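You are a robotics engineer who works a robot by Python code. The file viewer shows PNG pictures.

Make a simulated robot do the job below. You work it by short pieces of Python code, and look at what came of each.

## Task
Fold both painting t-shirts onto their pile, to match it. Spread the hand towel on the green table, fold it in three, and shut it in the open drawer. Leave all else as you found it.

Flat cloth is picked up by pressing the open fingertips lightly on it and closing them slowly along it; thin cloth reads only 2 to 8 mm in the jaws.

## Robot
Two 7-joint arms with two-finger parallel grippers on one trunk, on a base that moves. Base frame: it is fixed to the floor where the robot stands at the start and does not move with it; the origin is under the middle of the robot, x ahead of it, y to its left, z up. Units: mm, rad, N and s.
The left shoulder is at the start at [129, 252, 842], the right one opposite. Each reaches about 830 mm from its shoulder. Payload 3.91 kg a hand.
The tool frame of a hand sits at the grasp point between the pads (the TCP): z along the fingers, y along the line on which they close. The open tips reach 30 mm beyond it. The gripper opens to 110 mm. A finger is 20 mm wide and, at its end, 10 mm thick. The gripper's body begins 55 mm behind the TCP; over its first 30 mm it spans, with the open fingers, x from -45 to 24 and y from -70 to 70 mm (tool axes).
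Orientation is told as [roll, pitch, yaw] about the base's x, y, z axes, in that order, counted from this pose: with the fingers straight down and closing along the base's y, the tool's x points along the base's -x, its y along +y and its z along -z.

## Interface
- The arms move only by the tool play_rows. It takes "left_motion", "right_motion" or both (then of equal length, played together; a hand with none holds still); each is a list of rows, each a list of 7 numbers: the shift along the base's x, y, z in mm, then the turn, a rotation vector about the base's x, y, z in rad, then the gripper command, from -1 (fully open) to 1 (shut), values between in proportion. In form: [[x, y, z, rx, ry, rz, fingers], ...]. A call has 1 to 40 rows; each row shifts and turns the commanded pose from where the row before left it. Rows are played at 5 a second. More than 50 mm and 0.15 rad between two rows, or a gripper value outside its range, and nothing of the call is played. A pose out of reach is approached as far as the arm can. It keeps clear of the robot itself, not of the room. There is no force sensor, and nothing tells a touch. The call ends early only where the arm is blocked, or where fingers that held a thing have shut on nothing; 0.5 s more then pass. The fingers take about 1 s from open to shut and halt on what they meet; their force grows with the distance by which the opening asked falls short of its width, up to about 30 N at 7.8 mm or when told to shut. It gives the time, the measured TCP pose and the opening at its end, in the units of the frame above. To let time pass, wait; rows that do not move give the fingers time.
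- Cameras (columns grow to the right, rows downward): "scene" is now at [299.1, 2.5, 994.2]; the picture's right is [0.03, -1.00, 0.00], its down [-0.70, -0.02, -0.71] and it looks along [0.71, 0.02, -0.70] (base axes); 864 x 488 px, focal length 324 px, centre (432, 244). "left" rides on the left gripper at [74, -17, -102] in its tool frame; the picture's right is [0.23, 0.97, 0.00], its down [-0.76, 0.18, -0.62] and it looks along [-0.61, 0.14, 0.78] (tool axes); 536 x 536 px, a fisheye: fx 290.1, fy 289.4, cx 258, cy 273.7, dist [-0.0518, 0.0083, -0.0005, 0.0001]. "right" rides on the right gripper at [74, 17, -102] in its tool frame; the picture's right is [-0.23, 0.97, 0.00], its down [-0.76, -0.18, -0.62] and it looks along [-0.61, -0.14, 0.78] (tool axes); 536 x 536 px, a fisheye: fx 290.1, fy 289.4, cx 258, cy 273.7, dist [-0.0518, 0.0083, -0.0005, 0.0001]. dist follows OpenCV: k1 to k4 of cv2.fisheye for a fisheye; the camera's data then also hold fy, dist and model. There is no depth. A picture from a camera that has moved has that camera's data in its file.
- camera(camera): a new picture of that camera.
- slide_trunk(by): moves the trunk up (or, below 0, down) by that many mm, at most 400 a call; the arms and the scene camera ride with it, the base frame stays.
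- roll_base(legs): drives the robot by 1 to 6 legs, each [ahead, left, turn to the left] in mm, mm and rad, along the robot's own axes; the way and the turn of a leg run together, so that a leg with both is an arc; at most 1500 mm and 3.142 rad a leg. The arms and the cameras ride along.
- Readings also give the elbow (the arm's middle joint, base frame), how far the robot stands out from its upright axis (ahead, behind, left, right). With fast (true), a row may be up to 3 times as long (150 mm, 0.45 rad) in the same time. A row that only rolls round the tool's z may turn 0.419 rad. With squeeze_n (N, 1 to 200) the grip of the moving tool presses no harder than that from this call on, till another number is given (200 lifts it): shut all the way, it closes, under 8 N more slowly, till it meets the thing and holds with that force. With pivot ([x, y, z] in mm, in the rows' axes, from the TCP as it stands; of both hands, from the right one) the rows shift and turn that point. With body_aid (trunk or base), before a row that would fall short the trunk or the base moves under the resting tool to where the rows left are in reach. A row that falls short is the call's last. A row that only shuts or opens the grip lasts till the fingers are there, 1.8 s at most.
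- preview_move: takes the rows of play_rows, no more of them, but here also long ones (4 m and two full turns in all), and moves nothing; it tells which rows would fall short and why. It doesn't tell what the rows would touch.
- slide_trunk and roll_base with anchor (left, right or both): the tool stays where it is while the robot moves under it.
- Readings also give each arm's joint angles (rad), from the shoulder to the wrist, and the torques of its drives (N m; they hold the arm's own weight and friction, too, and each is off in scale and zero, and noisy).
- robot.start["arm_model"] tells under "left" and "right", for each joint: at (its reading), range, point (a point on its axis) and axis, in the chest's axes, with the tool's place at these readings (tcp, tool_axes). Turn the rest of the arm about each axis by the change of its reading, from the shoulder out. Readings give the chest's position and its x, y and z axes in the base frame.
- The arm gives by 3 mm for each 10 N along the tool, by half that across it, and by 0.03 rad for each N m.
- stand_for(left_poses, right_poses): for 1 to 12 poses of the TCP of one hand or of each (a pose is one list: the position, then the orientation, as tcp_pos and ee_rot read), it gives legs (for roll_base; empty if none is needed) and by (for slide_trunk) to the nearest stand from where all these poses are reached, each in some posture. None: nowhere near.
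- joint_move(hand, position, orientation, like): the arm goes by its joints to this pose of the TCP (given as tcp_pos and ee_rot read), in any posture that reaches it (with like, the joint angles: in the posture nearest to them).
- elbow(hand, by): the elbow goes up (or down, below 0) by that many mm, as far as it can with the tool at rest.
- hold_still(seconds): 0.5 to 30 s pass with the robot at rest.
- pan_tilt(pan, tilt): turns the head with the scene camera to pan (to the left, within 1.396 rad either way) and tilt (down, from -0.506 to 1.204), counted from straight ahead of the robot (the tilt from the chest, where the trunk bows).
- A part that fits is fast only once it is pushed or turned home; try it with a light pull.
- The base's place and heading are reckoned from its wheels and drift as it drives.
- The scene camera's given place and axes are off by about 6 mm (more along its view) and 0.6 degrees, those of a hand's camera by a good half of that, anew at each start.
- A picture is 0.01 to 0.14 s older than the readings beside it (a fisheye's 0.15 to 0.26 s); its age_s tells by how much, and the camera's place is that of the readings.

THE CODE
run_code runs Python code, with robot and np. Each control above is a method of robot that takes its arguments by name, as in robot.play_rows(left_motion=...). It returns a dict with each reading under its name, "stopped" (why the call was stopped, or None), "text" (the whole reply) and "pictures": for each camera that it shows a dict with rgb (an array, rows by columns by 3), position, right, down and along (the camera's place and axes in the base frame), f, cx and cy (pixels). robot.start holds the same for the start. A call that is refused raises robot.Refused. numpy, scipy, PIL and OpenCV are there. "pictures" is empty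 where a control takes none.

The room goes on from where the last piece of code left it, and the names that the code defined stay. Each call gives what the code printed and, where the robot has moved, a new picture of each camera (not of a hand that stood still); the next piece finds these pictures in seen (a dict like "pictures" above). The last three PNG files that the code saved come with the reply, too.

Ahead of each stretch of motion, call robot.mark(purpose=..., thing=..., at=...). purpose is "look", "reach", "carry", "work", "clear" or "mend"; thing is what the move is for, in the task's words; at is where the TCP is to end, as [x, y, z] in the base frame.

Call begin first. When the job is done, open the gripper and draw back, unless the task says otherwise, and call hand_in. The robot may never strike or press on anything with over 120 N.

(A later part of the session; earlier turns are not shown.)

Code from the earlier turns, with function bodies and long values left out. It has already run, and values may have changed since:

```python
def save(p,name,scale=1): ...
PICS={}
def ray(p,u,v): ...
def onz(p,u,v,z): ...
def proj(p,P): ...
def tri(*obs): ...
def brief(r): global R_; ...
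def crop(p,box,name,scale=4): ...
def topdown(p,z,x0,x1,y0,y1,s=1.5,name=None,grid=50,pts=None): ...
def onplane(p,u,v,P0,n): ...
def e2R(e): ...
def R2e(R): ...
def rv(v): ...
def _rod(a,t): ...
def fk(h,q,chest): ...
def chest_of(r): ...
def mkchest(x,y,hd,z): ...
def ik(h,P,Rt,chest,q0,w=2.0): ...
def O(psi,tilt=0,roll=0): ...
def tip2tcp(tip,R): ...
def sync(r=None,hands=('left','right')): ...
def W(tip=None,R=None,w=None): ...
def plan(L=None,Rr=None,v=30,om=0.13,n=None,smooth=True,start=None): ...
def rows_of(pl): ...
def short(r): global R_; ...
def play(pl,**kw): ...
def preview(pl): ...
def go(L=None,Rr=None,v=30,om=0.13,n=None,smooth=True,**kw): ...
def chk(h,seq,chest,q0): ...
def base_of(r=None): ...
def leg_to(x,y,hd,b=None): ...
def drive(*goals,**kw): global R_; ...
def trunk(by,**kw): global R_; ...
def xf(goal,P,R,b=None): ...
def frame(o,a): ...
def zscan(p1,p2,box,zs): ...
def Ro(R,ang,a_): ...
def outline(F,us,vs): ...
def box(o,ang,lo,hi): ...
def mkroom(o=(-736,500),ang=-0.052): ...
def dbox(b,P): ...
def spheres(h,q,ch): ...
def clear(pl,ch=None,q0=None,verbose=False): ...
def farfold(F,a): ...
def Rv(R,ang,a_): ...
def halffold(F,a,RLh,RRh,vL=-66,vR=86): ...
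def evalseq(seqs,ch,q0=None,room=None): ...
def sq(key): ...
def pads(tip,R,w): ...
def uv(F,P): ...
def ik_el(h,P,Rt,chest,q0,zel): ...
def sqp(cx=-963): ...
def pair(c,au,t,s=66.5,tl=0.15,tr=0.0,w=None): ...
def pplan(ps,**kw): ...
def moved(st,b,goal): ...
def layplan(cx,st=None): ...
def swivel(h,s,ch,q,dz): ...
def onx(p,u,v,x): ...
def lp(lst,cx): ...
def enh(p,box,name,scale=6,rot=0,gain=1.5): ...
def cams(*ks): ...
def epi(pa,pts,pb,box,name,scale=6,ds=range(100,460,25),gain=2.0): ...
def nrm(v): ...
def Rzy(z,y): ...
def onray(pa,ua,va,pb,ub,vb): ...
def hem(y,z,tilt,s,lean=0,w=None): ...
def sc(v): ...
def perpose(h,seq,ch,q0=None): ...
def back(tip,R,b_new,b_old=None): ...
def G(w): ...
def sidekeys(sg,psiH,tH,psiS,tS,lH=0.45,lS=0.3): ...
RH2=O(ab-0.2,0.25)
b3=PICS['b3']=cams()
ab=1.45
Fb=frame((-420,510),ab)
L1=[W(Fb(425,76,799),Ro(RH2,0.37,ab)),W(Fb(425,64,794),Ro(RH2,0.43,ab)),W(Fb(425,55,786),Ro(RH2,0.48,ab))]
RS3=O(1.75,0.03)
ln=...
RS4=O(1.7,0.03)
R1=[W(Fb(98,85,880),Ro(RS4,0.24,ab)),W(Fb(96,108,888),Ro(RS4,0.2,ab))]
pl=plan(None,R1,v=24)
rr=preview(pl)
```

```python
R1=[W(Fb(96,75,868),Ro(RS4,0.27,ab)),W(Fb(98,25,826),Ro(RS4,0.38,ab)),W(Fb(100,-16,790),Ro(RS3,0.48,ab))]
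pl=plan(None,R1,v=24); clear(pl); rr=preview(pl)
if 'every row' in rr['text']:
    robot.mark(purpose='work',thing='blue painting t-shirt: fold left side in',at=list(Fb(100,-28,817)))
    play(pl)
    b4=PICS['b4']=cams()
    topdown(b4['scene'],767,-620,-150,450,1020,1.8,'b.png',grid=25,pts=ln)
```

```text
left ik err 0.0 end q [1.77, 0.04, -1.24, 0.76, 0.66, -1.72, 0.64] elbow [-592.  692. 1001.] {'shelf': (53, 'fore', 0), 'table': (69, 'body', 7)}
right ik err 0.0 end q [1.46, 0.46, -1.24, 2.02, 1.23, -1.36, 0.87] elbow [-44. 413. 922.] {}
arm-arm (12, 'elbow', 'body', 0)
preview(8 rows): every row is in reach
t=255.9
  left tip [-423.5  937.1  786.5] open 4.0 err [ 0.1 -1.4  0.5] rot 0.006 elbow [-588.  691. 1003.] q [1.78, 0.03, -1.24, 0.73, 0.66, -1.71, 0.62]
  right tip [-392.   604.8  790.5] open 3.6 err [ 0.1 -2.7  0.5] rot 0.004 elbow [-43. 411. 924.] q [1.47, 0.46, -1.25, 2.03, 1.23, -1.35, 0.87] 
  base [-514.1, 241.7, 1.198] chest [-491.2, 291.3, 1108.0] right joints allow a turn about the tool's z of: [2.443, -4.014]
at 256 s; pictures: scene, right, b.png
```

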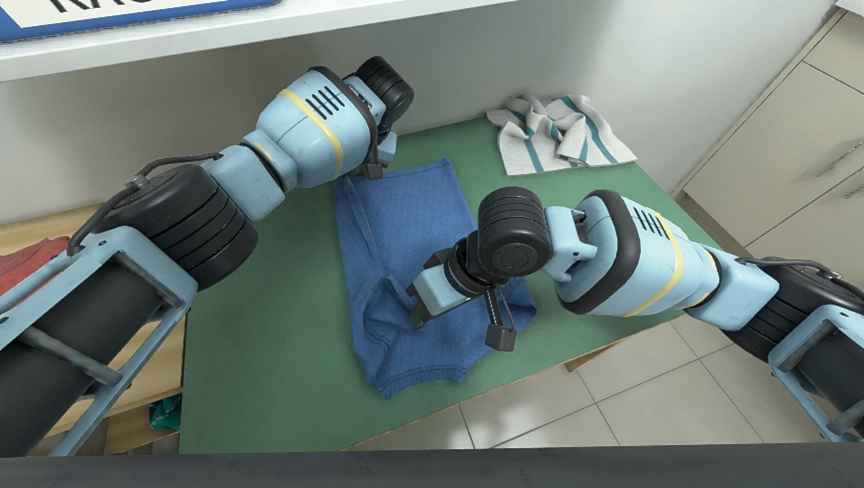

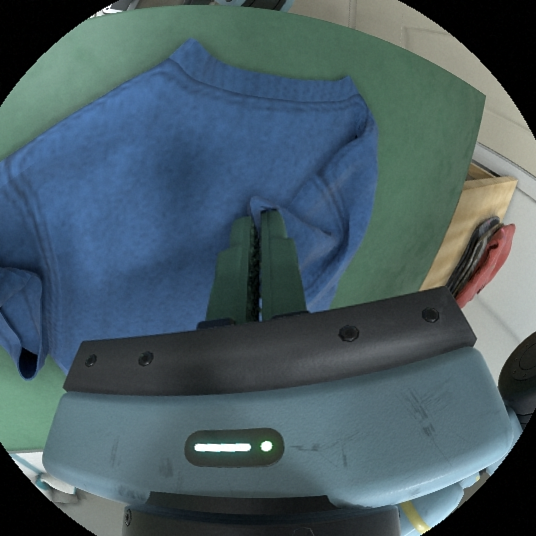

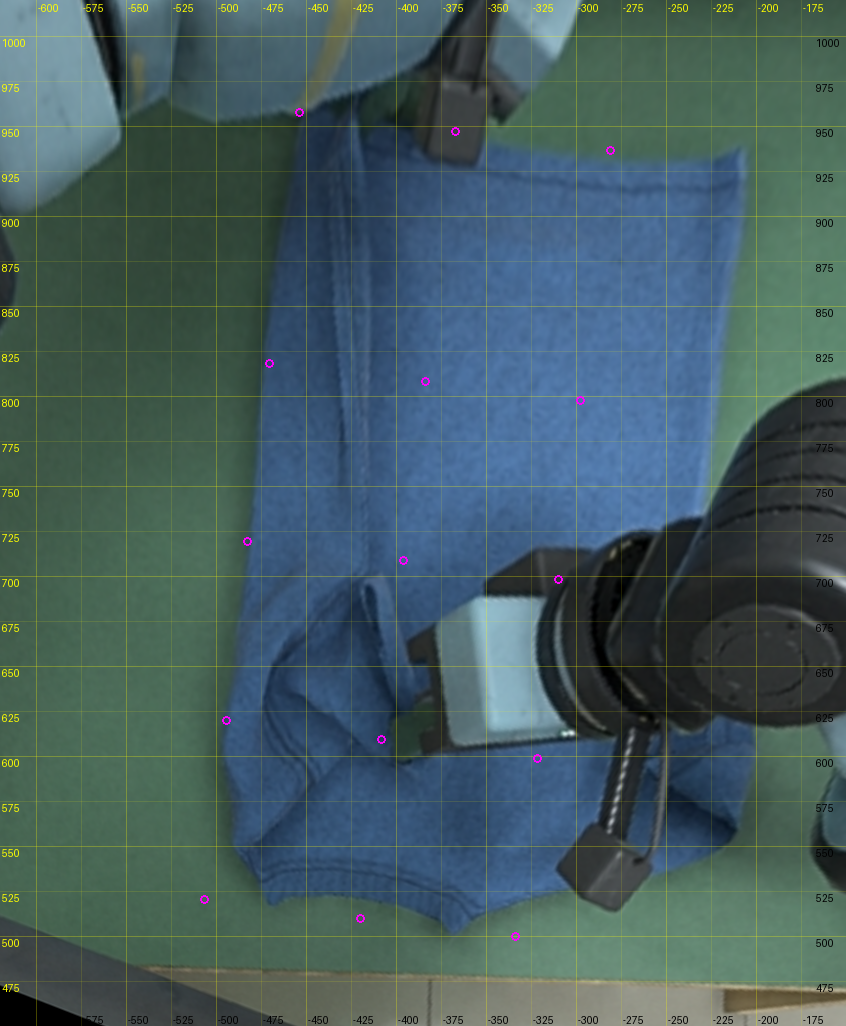

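```python
RHe=Ro(RH2,0.48,ab); RSe=Ro(RS3,0.48,ab)
L1=[W(Fb(425,53,785),RHe,22),W(Fb(425,5,781),Ro(RH2,0.35,ab),22),W(Fb(424,-25,797),Ro(O(ab-0.2,0.3),0.12,ab),40)]
R1=[W(Fb(100,-18,789),RSe,22),W(Fb(104,-70,783),Ro(RS3,0.42,ab),22),W(Fb(104,-100,825),Ro(O(1.55,0.05),0.2,ab),36)]
pl=plan(L1,R1,v=[30,18,22],n=[2,None,None],smooth=False); qe=clear(pl); rr=preview(pl)
for B in [(-470,245,1.17),(-455,245,1.17),(-455,250,1.2)]:
    ch=mkchest(*B,1107)
    RHr=O(ab-0.2,0.25)
    hq=[(Fb(428,-147,764),RHr),(Fb(428,-110,797),Ro(RHr,-0.22,ab)),(Fb(428,-62,786),Ro(RHr,-0.45,ab)),(Fb(428,-10,782),Ro(RHr,-0.4,ab))]
    RSr=O(1.3,0.05)
    sq_=[(Fb(104,-150,768),RSr),(Fb(104,-87,895),Ro(RSr,-0.1,ab)),(Fb(104,25,790),Ro(RSr,-0.2,ab)),(Fb(104,75,785),Ro(RSr,-0.05,ab))]
    e=evalseq({'left':hq,'right':sq_},ch,q0=qe); print(B,e[:4],perpose('left',hq,ch,qe['left']),[round(q[1],2) for q in e[4]['right']])
if 'every row' in rr['text']:
    robot.mark(purpose='clear',thing='blue painting t-shirt: let go of left flap',at=list(Fb(104,-106,854)))
    play(pl)
    b5=PICS['b5']=cams()
    topdown(b5['scene'],767,-620,-150,450,1020,1.8,'b.png',grid=25,pts=ln)
```

```text
left ik err 0.0 end q [1.74, 0.05, -1.1, 0.86, 0.74, -1.53, 0.72] elbow [-596.  692.  996.] {'shelf': (39, 'fore', 7), 'table': (67, 'body', 1)}
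right ik err 0.0 end q [1.62, 0.54, -1.24, 2.09, 1.28, -1.62, 1.1] elbow [-16. 417. 970.] {}
arm-arm (122, 'fore', 'body', 0)
preview(8 rows): every row is in reach
(-470, 245, 1.17) (np.float64(0.1), np.float64(0.02), 44, 69) [(0, 2, 0.16, 1027), (0, 2, 0.54, 971), (0, 2, 0.75, 929), (0, 6, 0.72, 928)] [np.float64(0.43), np.float64(0.15), np.float64(-0.2), np.float64(-0.26)]
(-455, 245, 1.17) (np.float64(0.0), np.float64(0.02), 51, 66) [(0, 2, 0.3, 1002), (0, 2, 0.59, 966), (0, 6, 0.76, 927), (0, 6, 0.72, 927)] [np.float64(0.39), np.float64(0.1), np.float64(-0.25), np.float64(-0.3)]
(-455, 250, 1.2) (np.float64(0.0), np.float64(0.02), 51, 67) [(0, 2, 0.23, 1009), (0, 2, 0.55, 967), (0, 2, 0.75, 927), (0, 6, 0.72, 926)] [np.float64(0.43), np.float64(0.14), np.float64(-0.21), np.float64(-0.27)]
t=258.2
  left tip [-344.3  926.8  797.1] open 40.3 err [-0.2 -1.2  0. ] rot 0.006 elbow [-599.  694.  997.] q [1.75, 0.07, -1.12, 0.87, 0.76, -1.53, 0.73]
  right tip [-308.7  598.   825.8] open 36.3 err [-0.4 -3.2  0.8] rot 0.006 elbow [-14. 416. 970.] q [1.63, 0.54, -1.24, 2.1, 1.29, -1.62, 1.11] 
  base [-514.1, 241.7, 1.198] chest [-491.2, 291.4, 1106.7] left joints allow a turn about the tool's z of: [3.84, -2.618] right joints allow a turn about the tool's z of: [1.92, -4.189]
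at 258 s; pictures: scene, right, left, b.png
```

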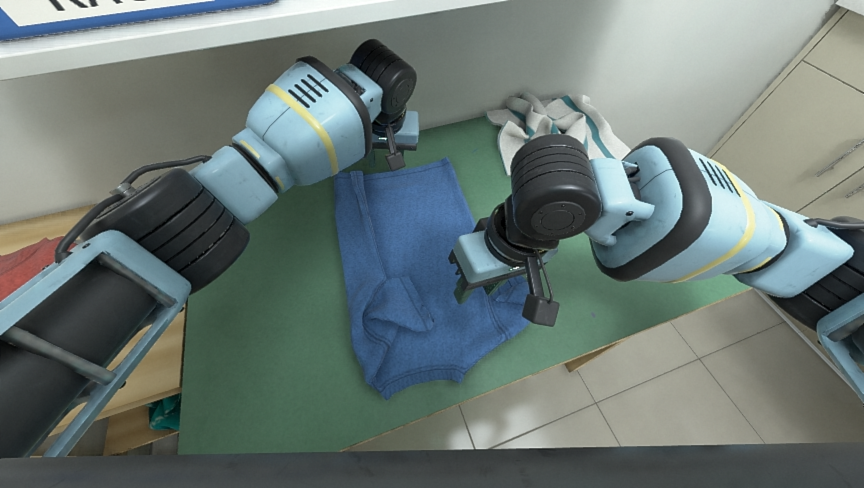

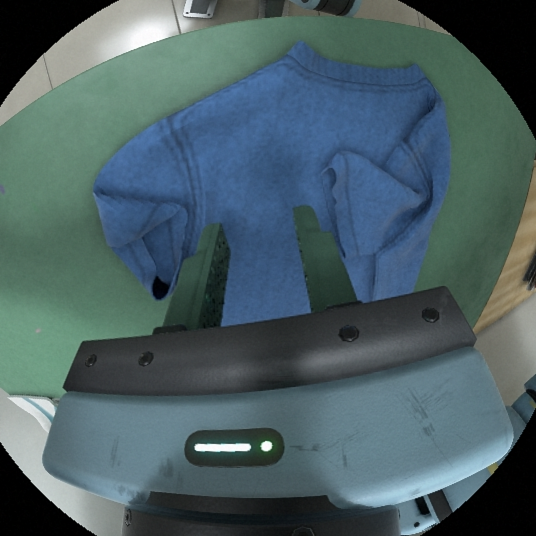

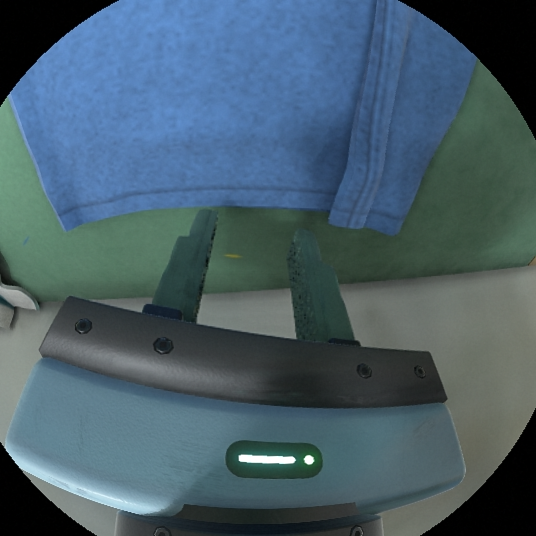

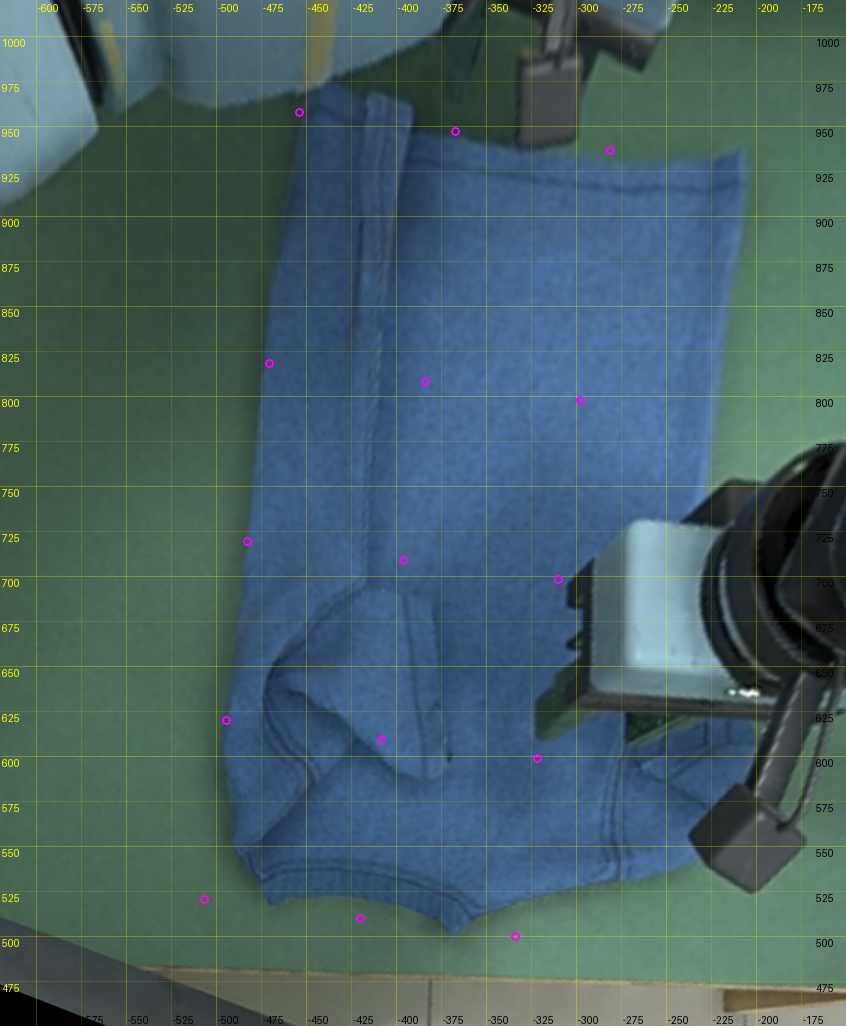

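```python
robot.mark(purpose='reach',thing='blue painting t-shirt: right hem corner and right cuff',at=[-250,600,800])
drive((-468,246,1.18))
b6=PICS['b6']=cams()
enh(b6['right'],(130,120,330,320),'a.png',5,gain=1.6)
enh(b5['right'],(70,130,230,310),'b.png',6,gain=1.6)
```

```text
t=259.6
  left tip [-286.   928.9  797.2] open 40.3 err [0. 0. 0.] rot 0.000 elbow [-544.  700.  997.] q [1.75, 0.06, -1.12, 0.87, 0.76, -1.53, 0.73]
  right tip [-256.1  600.6  825.4] open 36.3 err [0. 0. 0.] rot 0.000 elbow [ 35. 414. 970.] q [1.63, 0.54, -1.24, 2.1, 1.29, -1.62, 1.11] 
  base [-466.4, 246.6, 1.186] chest [-443.5, 296.2, 1106.8]
at 260 s; pictures: scene, right, left, a.png, b.png
```

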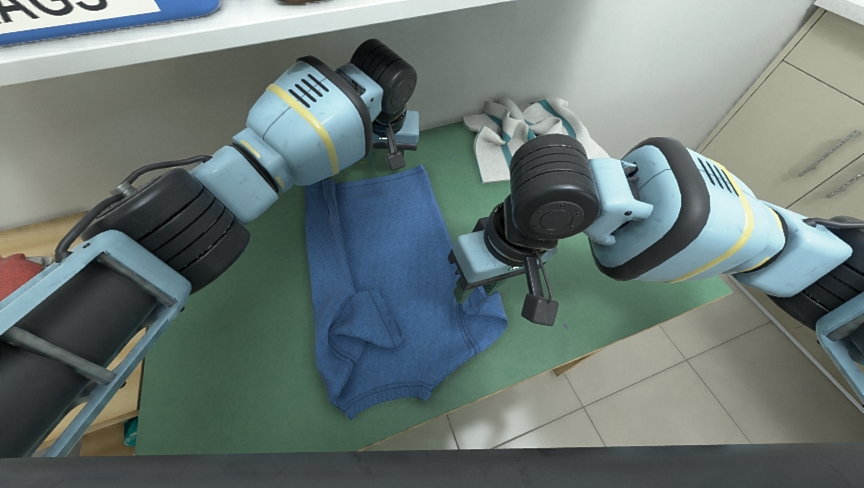

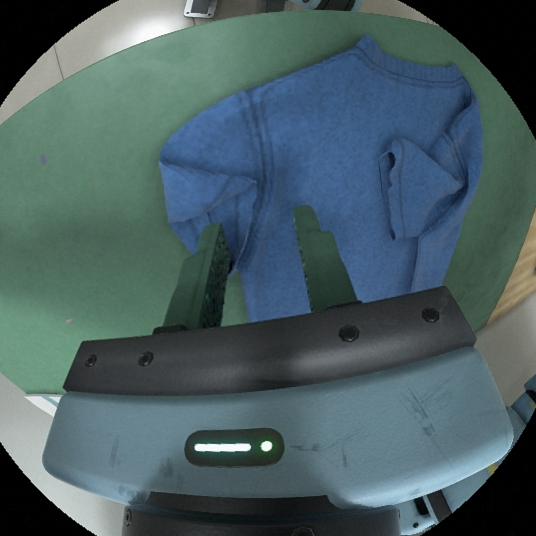

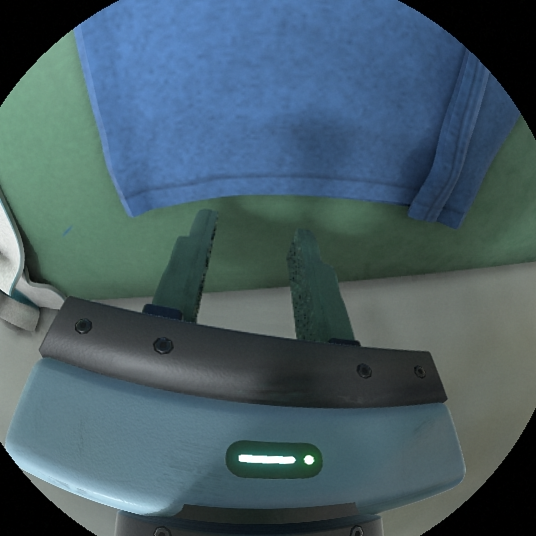

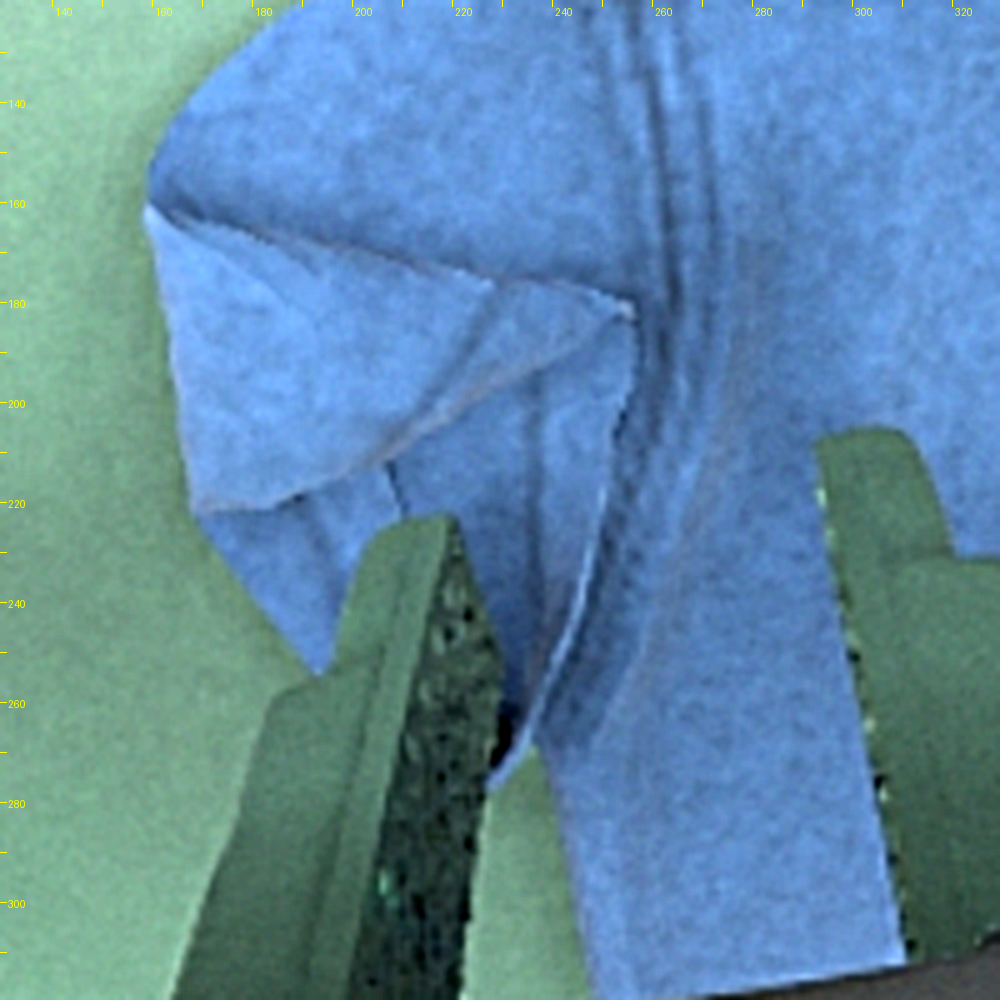

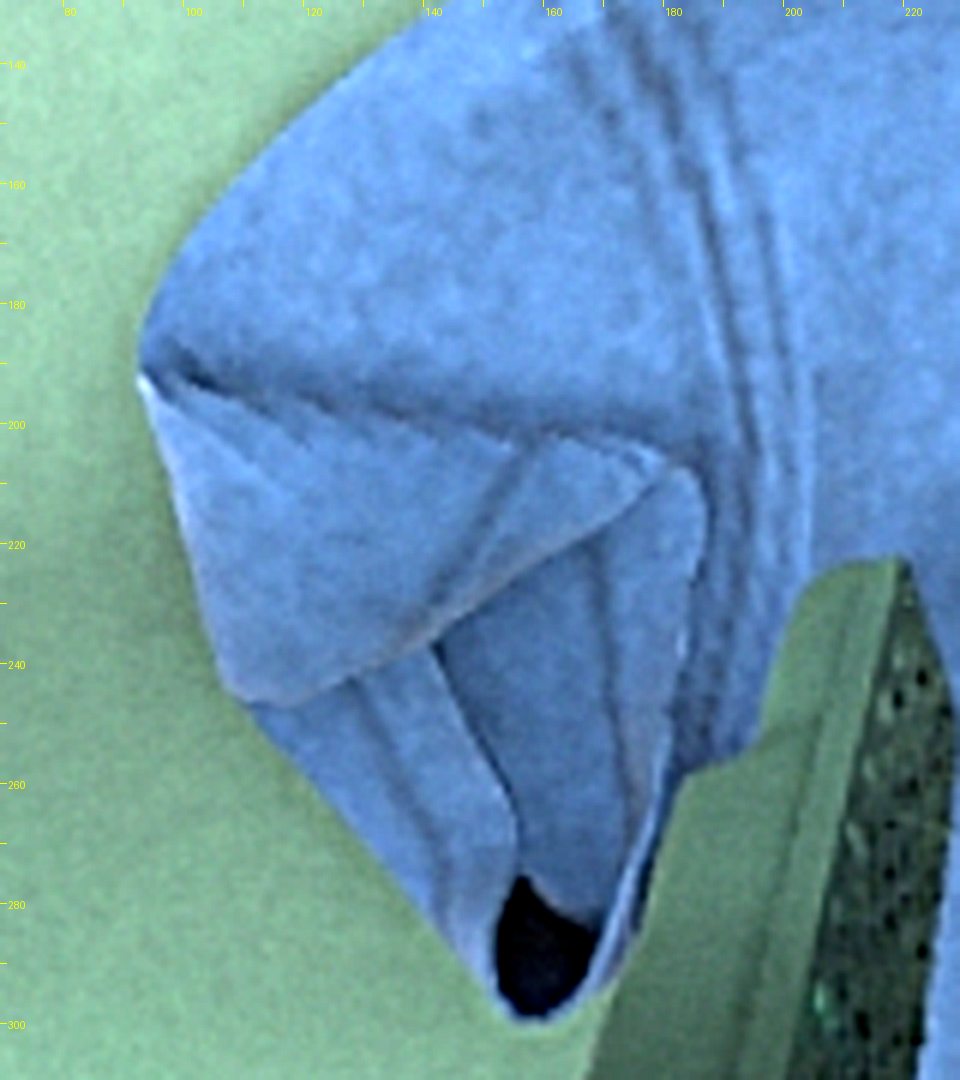

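```python
for nm,a5,a6 in [('tip',(179,207),(255,182)),('ridge out',(108,245),(168,222)),('fold top',(93,192),(159,162)),('ridge mid',(141,236),(207,211)),('hemline@top',(158,203),(229,176)),('hemline@ridge',(166,218),(236,194)),('neck tip',(302,42),(366,36))]:
    print(nm,tri((b5['right'],*a5),(b6['right'],*a6)))
print('loop',tri((b5['right'],158,299),(b3['scene'],*proj(b3['scene'],np.array([-217,658,767.])))))
print('hem corner',tri((b5['left'],68,231),(b6['left'],132,217)),onz(b6['left'],132,217,768))
topdown(b6['right'],772,-330,-150,500,720,4,'a.png',grid=20)
topdown(b6['left'],767,-500,-150,780,1020,2.5,'b.png',grid=25,pts=ln)
topdown(b6['scene'],767,-620,-150,450,1020,1.8,'c.png',grid=25,pts=ln)
```

```text
tip (array([-265.2,  592.6,  779. ]), [1.7707458398899447, 1.7707458398896465])
ridge out (array([-198.4,  603.2,  767.7]), [1.6378593164958055, 1.6378593164956534])
fold top (array([-211.4,  558.6,  770. ]), [1.4365986813729539, 1.436598681373114])
ridge mid (array([-227.8,  605.9,  769.9]), [1.1783071325738366, 1.1783071325735708])
hemline@top (array([-250.6,  587.4,  768.2]), [1.0277272674835347, 1.0277272674837323])
hemline@ridge (array([-251. ,  601.3,  768.6]), [1.6793299110762536, 1.679329911076636])
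neck tip (array([-377.7,  506.3,  759.7]), [1.414031543514042, 1.4140315435139925])
loop (array([-227.2,  644.4,  796.4]), [2.913612369624627, 2.9136123696247758])
hem corner (array([-203.6,  928.3,  768.3]), [0.5555490277488468, 0.555549027748657]) [-203.1  929.3  768. ]
at 260 s; pictures: a.png, b.png, c.png
```

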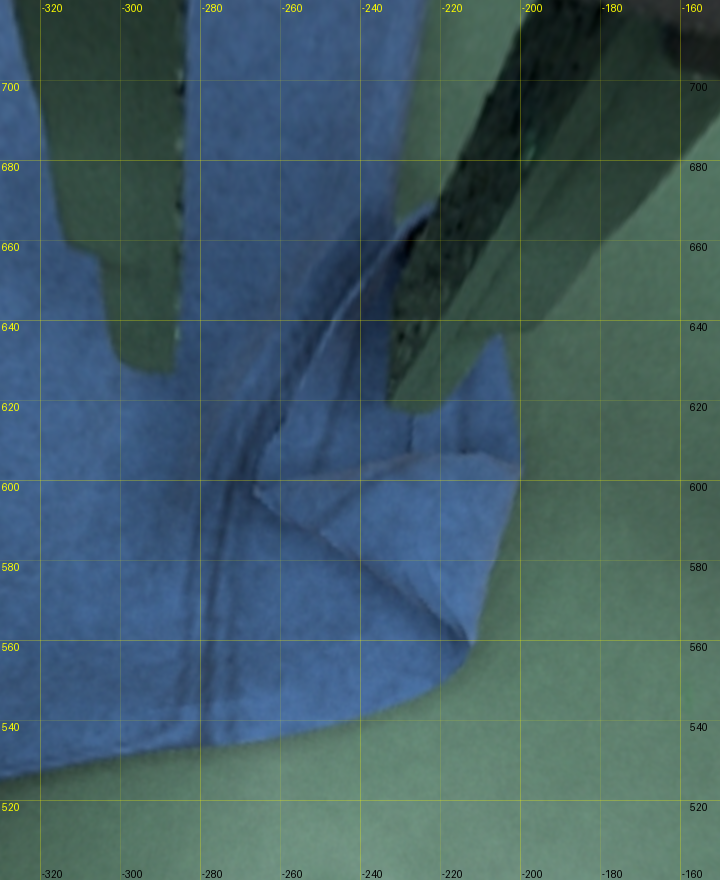

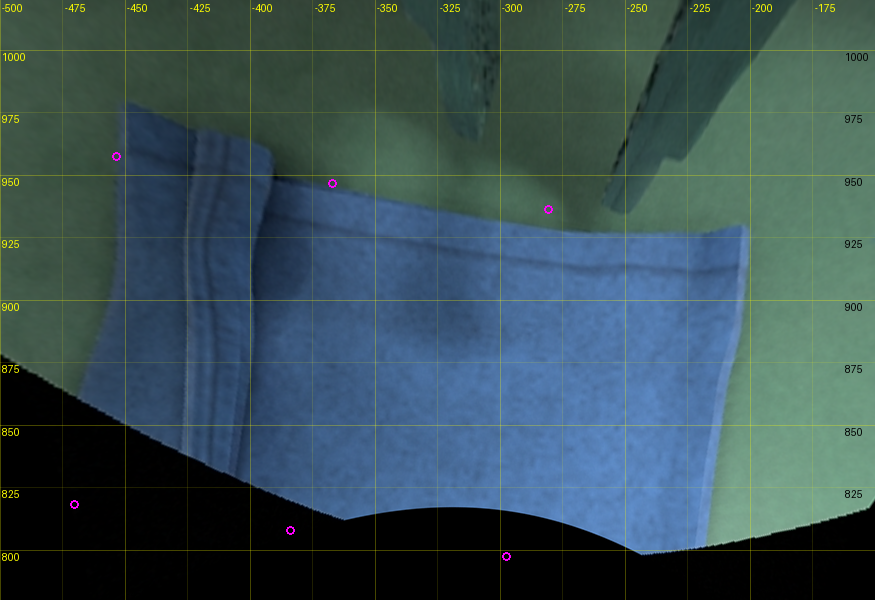

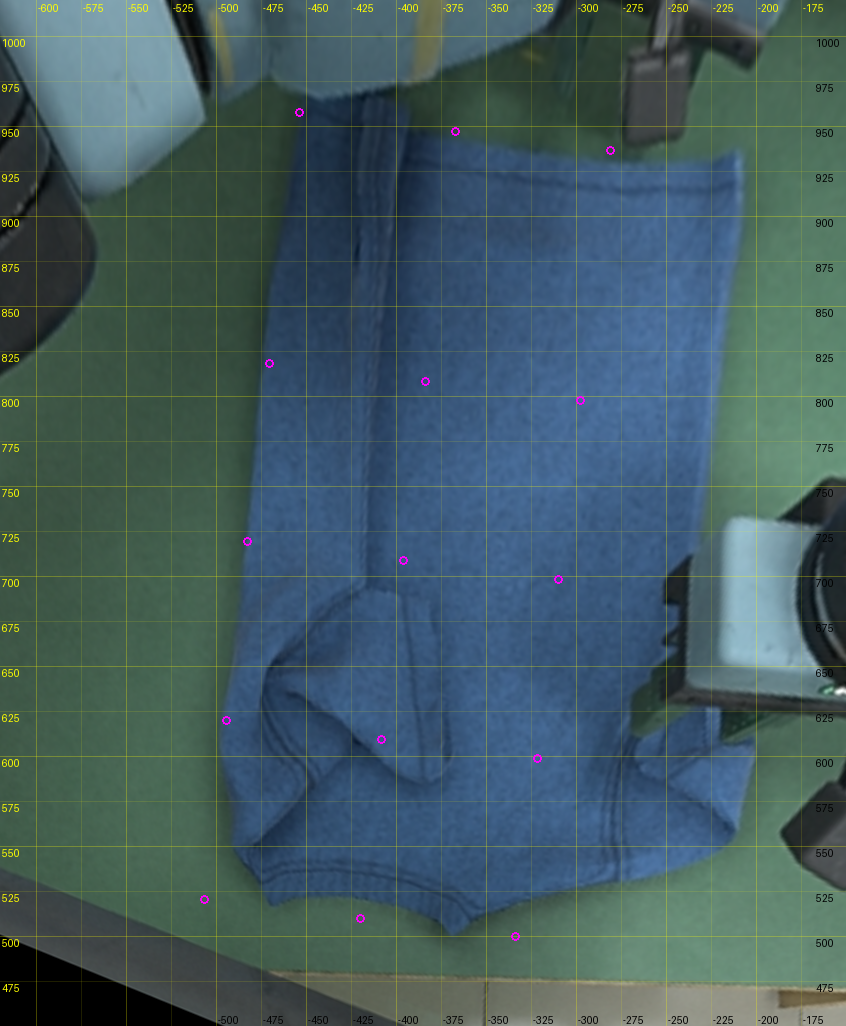

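```python
RH=O(1.33,0.2); RS=O(1.27,0.0)
tH=np.array([-217.,908,764.5]); tS=np.array([-256.,597,771.0])
pl=plan([W(tH+[-12,4,26],RH,40),W(tH+[0,0,12],RH,40),W(tH,RH,40)],[W(tS+[-3,0,32],RS,34),W(tS+[-2,0,14],RS,34),W(tS,RS,34)],v=[28,14,10],om=0.1)
clear(pl); rr=preview(pl)
if 'every row' in rr['text']:
    robot.mark(purpose='reach',thing='blue painting t-shirt: right hem corner and right cuff',at=list(tS+[0,0,30]))
    play(pl)
```

```text
left ik err 5.2 end q [1.85, -0.3, -1.05, 0.19, 0.83, -1.27, 0.63] elbow [-442.  644. 1036.] {'shelf': (25, 'fore', 4)}
right ik err 0.0 end q [1.6, 0.42, -1.37, 2.0, 1.16, -1.73, 1.41] elbow [  4. 436. 953.] {}
arm-arm (61, 'fore', 'wrist', 5)
preview(8 rows): left hand would fall short: row 6 (row 6: the arm is stretched; short by 7.0 mm and 0.0 rad; the last pose is in reach with the trunk moved by -50.0 mm; with body_aid the robot looks for a place from which the rows are in reach)
at 260 s; pictures: scene
```

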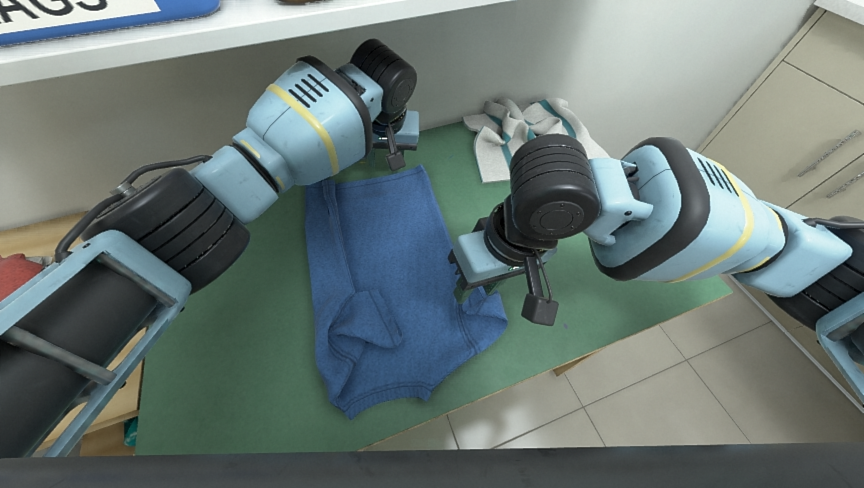

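```python
RH=Ro(O(1.25,0.3),-0.03,ab)
tH=np.array([-217.,907,765.8])
pl=plan([W(tH+[-12,4,26],RH,40),W(tH+[0,0,12],RH,40),W(tH,RH,40)],[W(tS+[-3,0,32],RS,34),W(tS+[-2,0,14],RS,34),W(tS,RS,34)],v=[28,14,10],om=0.1)
clear(pl); rr=preview(pl)
if 'every row' in rr['text']:
    robot.mark(purpose='reach',thing='blue painting t-shirt: right hem corner and right cuff',at=list(tS+[0,0,30]))
    play(pl)
```

```text
left ik err 0.0 end q [1.73, -0.09, -1.09, 0.68, 0.76, -1.33, 0.77] elbow [-500.  675.  991.] {'shelf': (39, 'fore', 0)}
right ik err 0.0 end q [1.6, 0.42, -1.37, 2.0, 1.16, -1.73, 1.41] elbow [  4. 436. 953.] {}
arm-arm (85, 'fore', 'wrist', 7)
preview(8 rows): every row is in reach
t=261.7
  left tip [-216.9  906.5  766.2] open 40.3 err [ 0.1 -0.6  0.4] rot 0.007 elbow [-499.  674.  991.] q [1.72, -0.1, -1.08, 0.67, 0.74, -1.34, 0.76]
  right tip [-256.2  596.6  771.8] open 33.3 err [-0.1 -0.4  0.8] rot 0.005 elbow [  9. 439. 967.] q [1.66, 0.43, -1.43, 2.0, 1.19, -1.68, 1.42] 
  base [-466.3, 246.6, 1.186] chest [-443.9, 296.0, 1106.7] left joints allow a turn about the tool's z of: [3.84, -2.443] right joints allow a turn about the tool's z of: [1.745, -4.538]
at 262 s; pictures: scene, right, left
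```

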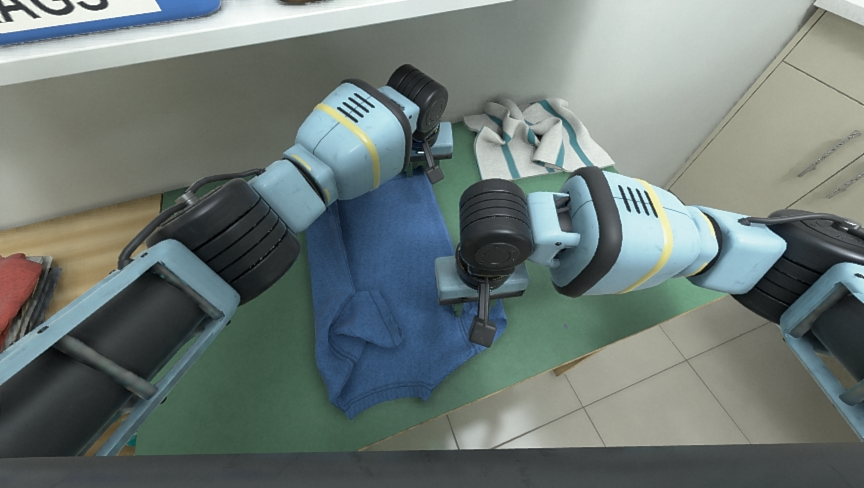

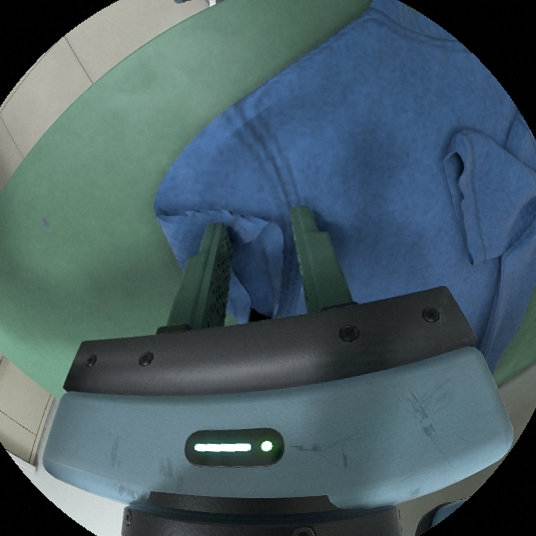

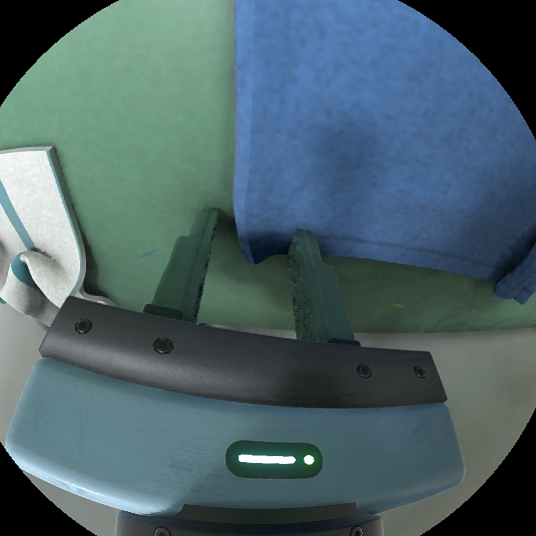

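```python
cH=RH[:,1]*np.array([1,1,0]); cH/=np.linalg.norm(cH); cS=RS[:,1].copy()
tH2=tH+cH*9+[0,0,-1.3]; tS2=tS-cS*9+[0,0,0.5]
robot.mark(purpose='reach',thing='blue painting t-shirt: pinch right hem corner and right cuff',at=list(tS2+[0,0,30]))
r=go([W(tH+cH*6+[0,0,-1.3],RH,14),W(tH2,RH,0),W()],[W(tS-cS*6,RS,14),W(tS2,RS,0),W()],n=[5,1,1],smooth=False)
print(uv(Fb,tH2),uv(Fb,tS2))
```

```text
t=263.4
  left tip [-225.1  909.9  765.6] open 4.0 err [ 0.5 -0.   1.1] rot 0.003 elbow [-509.  678.  986.] q [1.71, -0.07, -1.07, 0.72, 0.74, -1.35, 0.77]
  right tip [-247.6  593.7  771.7] open 2.6 err [-0.1 -0.6  0.2] rot 0.003 elbow [ 16. 434. 968.] q [1.65, 0.46, -1.42, 2.01, 1.19, -1.68, 1.41] 
  base [-466.3, 246.6, 1.186] chest [-443.8, 295.9, 1106.7] left joints allow a turn about the tool's z of: [3.84, -2.443] right joints allow a turn about the tool's z of: [1.745, -4.538]
[ 420.4 -144.9] [ 104.5 -161.2]
at 263 s; pictures: scene, right, left
```

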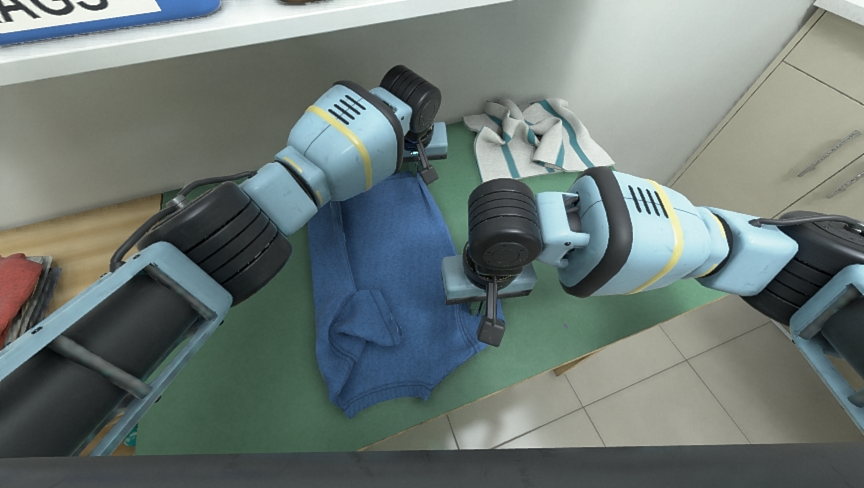

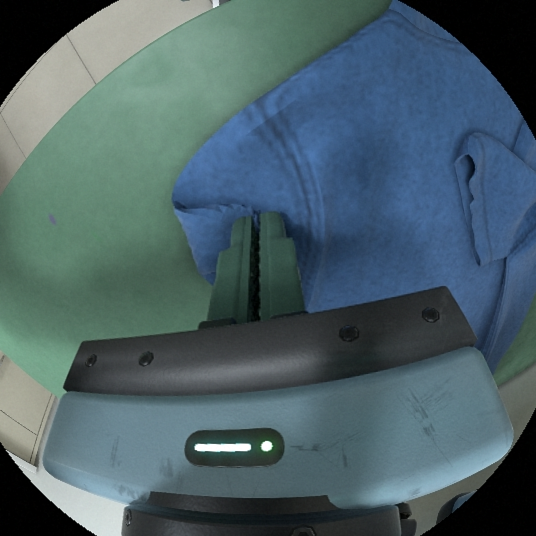

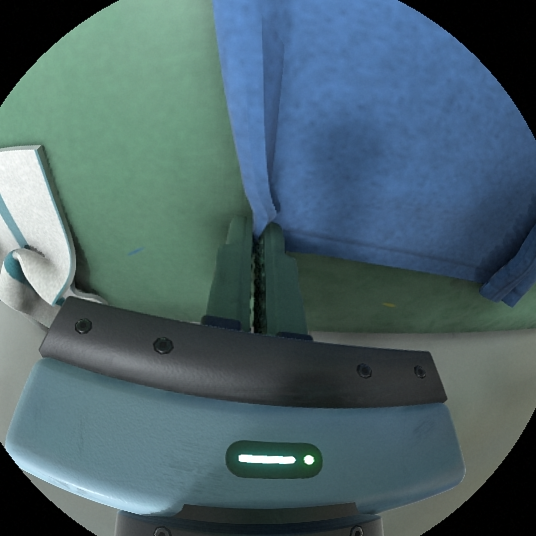

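```python
RH2=O(1.27,0.27); RS2=O(1.25,0.04)
L1=[W(Fb(420,-134,783),Ro(RH2,-0.12,ab)),W(Fb(419,-104,803),Ro(RH2,-0.26,ab)),W(Fb(418,-70,802),Ro(RH2,-0.38,ab)),W(Fb(417,-43,787),Ro(RH2,-0.48,ab))]
R1=[W(Fb(103,-143,828),Ro(RS2,-0.03,ab)),W(Fb(101,-98,890),Ro(RS2,-0.1,ab)),W(Fb(101,-38,848),Ro(RS2,-0.17,ab)),W(Fb(102,22,794),Ro(RS2,-0.22,ab))]
pl=plan(L1,R1,v=24); clear(pl); rr=preview(pl)
if 'every row' in rr['text']:
    robot.mark(purpose='work',thing='blue painting t-shirt: fold right side in',at=list(Fb(102,28,823)))
    play(pl)
    b7=PICS['b7']=cams()
    topdown(b7['scene'],767,-620,-150,450,1020,1.6,'b.png',grid=25,pts=ln)
    topdown(b7['right'],767,-620,-150,450,850,1.8,'c.png',grid=25,pts=ln)
    topdown(b7['left'],767,-620,-150,700,1020,1.8,'a.png',grid=25,pts=ln)
```

```text
left ik err 0.0 end q [1.42, 0.42, -0.8, 1.36, 0.98, -1.23, 0.75] elbow [-682.  689.  918.] {'shelf': (50, 'wrist', 6), 'table': (65, 'body', 14)}
right ik err 0.0 end q [1.77, -0.21, -1.58, 1.6, 1.21, -1.86, 1.72] elbow [-181.  535.  996.] {}
arm-arm (72, 'fore', 'body', 14)
preview(15 rows): every row is in reach
t=266.9
  left tip [-326.6  919.2  787.1] open 4.0 err [0.5 0.4 0.1] rot 0.004 elbow [-682.  691.  920.] q [1.43, 0.43, -0.81, 1.36, 0.99, -1.23, 0.76]
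  right tip [-429.2  614.2  794.5] open 2.6 err [0.3 0.1 0.5] rot 0.005 elbow [-180.  547. 1048.] q [1.96, -0.22, -1.72, 1.6, 1.39, -1.68, 1.77] 
  base [-466.3, 246.6, 1.186] chest [-443.7, 296.2, 1106.3] left joints allow a turn about the tool's z of: [3.84, -2.618] right joints allow a turn about the tool's z of: [1.222, -4.712]
at 267 s; pictures: scene, right, left, b.png, c.png, a.png
```

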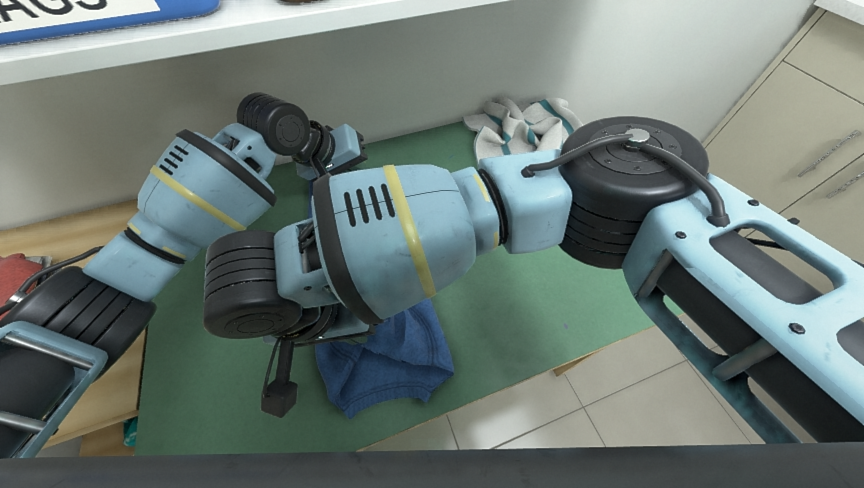

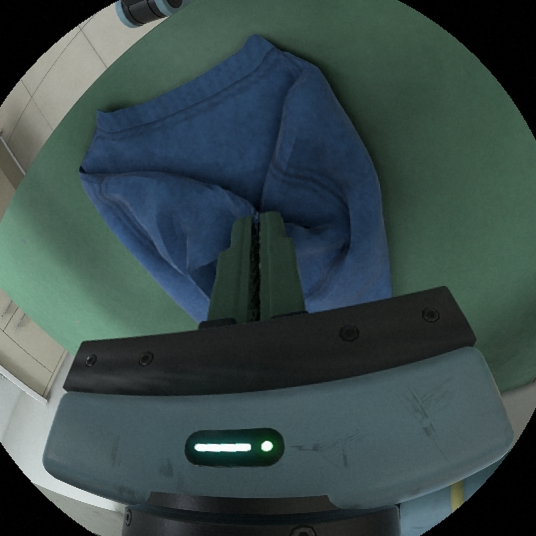

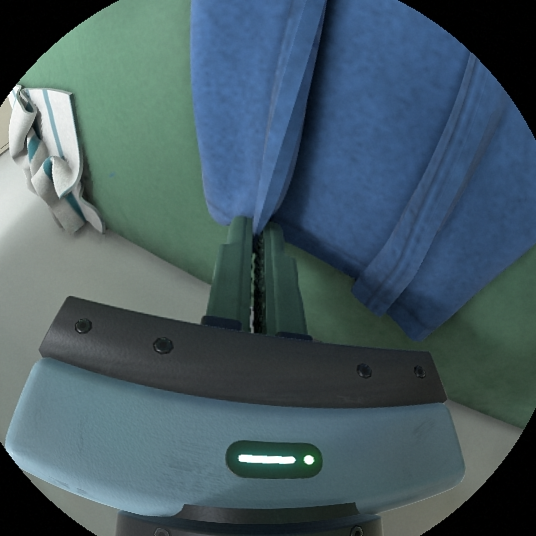

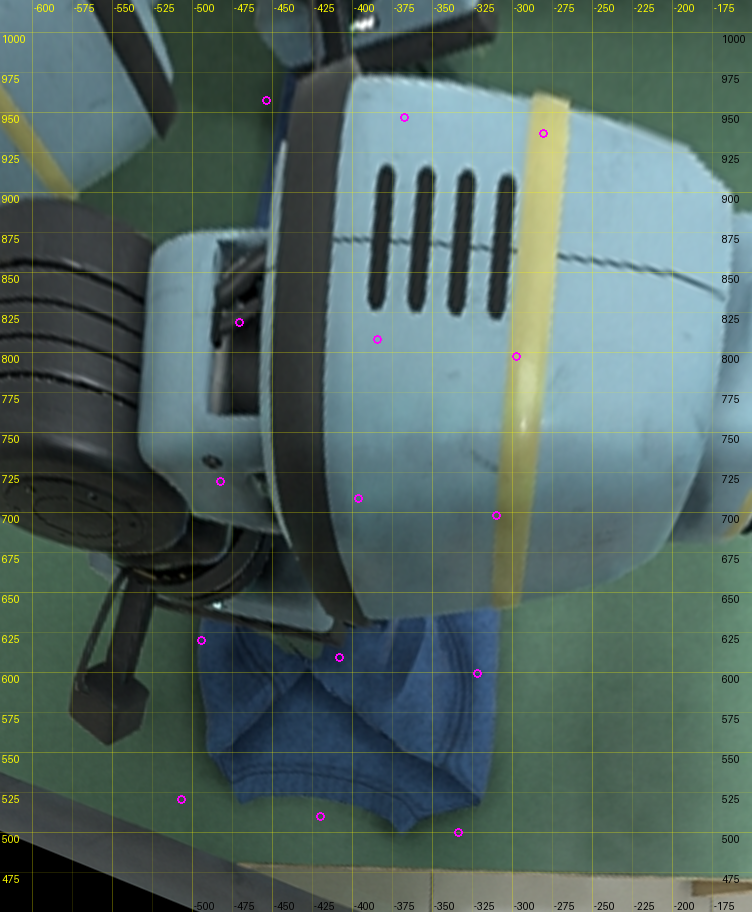

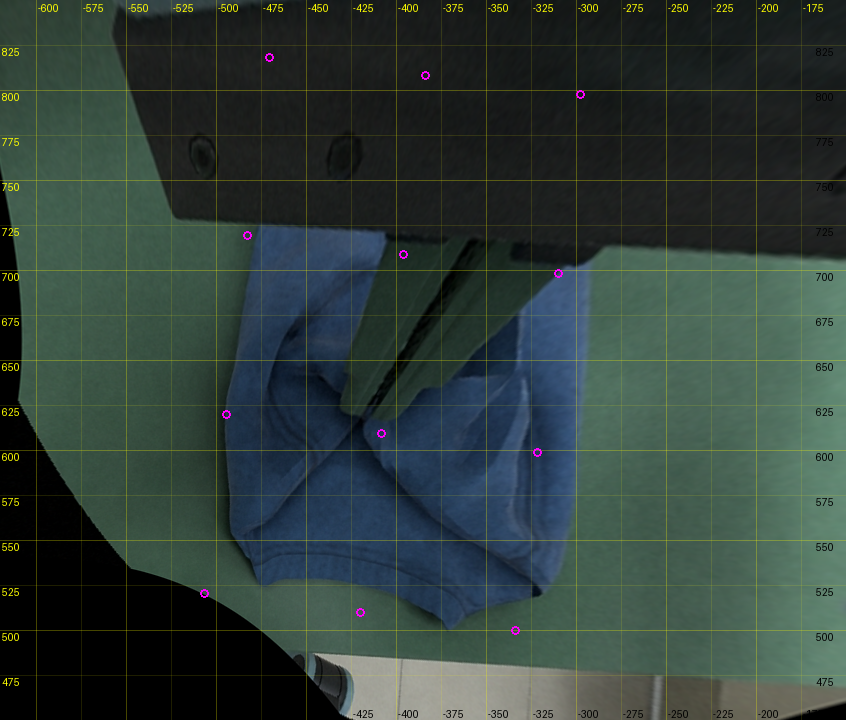

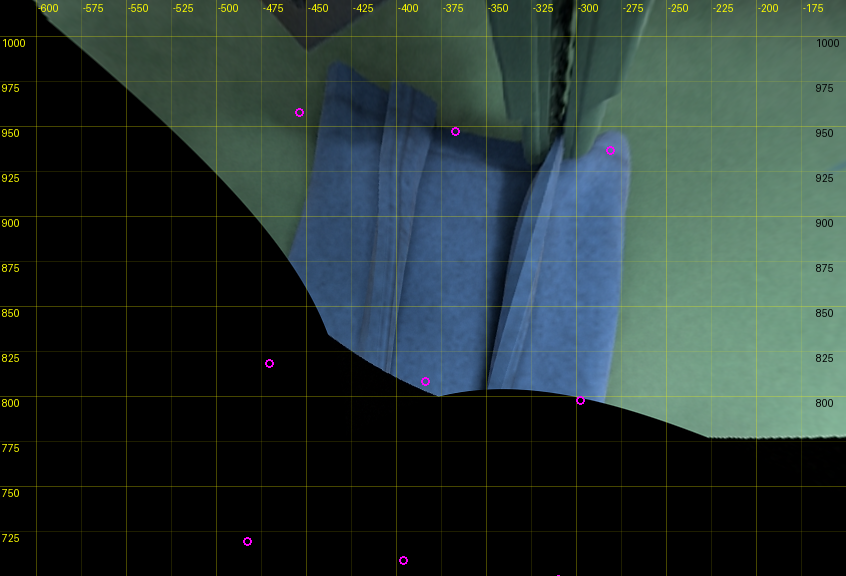

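```python
L1=[W(Fb(417,-38,786),Ro(RH2,-0.48,ab)),W(Fb(417,-36,786),None,22),W(Fb(417,8,783),Ro(RH2,-0.4,ab),22),W(Fb(405,20,808),Ro(RH2,-0.3,ab),40)]
R1=[W(Fb(102,40,793),Ro(RS2,-0.17,ab)),W(Fb(102,42,792),None,22),W(Fb(104,85,789),Ro(RS2,-0.02,ab),22),W(Fb(104,80,825),Ro(RS2,0.0,ab),40)]
pl=plan(L1,R1,v=[12,30,18,22],n=[None,2,None,None],smooth=False); qe=clear(pl); rr=preview(pl)
if 'every row' in rr['text']:
    robot.mark(purpose='clear',thing='blue painting t-shirt: let go of right flap',at=list(Fb(104,80,855)))
    play(pl)
    b7=PICS['b7']=cams()
    topdown(b7['right'],772,-620,-150,450,850,1.8,'c.png',grid=25,pts=ln)
    topdown(b7['left'],772,-620,-150,700,1020,1.8,'a.png',grid=25,pts=ln)
```

```text
left ik err 0.0 end q [1.46, 0.55, -0.84, 1.51, 0.98, -1.42, 0.8] elbow [-720.  698.  938.] {'shelf': (48, 'wrist', 8), 'table': (64, 'body', 3)}
right ik err 0.0 end q [1.95, -0.25, -1.61, 1.59, 1.39, -1.58, 1.77] elbow [-188.  547. 1049.] {}
arm-arm (63, 'fore', 'body', 8)
preview(9 rows): every row is in reach
t=269.4
  left tip [-391.7  914.9  807.9] open 40.3 err [-0.6  0.3 -0.1] rot 0.007 elbow [-719.  697.  937.] q [1.46, 0.55, -0.83, 1.51, 0.97, -1.42, 0.8]
  right tip [-487.3  623.2  825. ] open 39.9 err [-0.6  0.2  0. ] rot 0.008 elbow [-190.  548. 1049.] q [1.95, -0.25, -1.61, 1.58, 1.39, -1.59, 1.77] 
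  base [-466.3, 246.6, 1.186] chest [-443.9, 296.2, 1106.3] left joints allow a turn about the tool's z of: [3.84, -2.618] right joints allow a turn about the tool's z of: [1.222, -4.712]
at 270 s; pictures: scene, right, left, c.png, a.png
```

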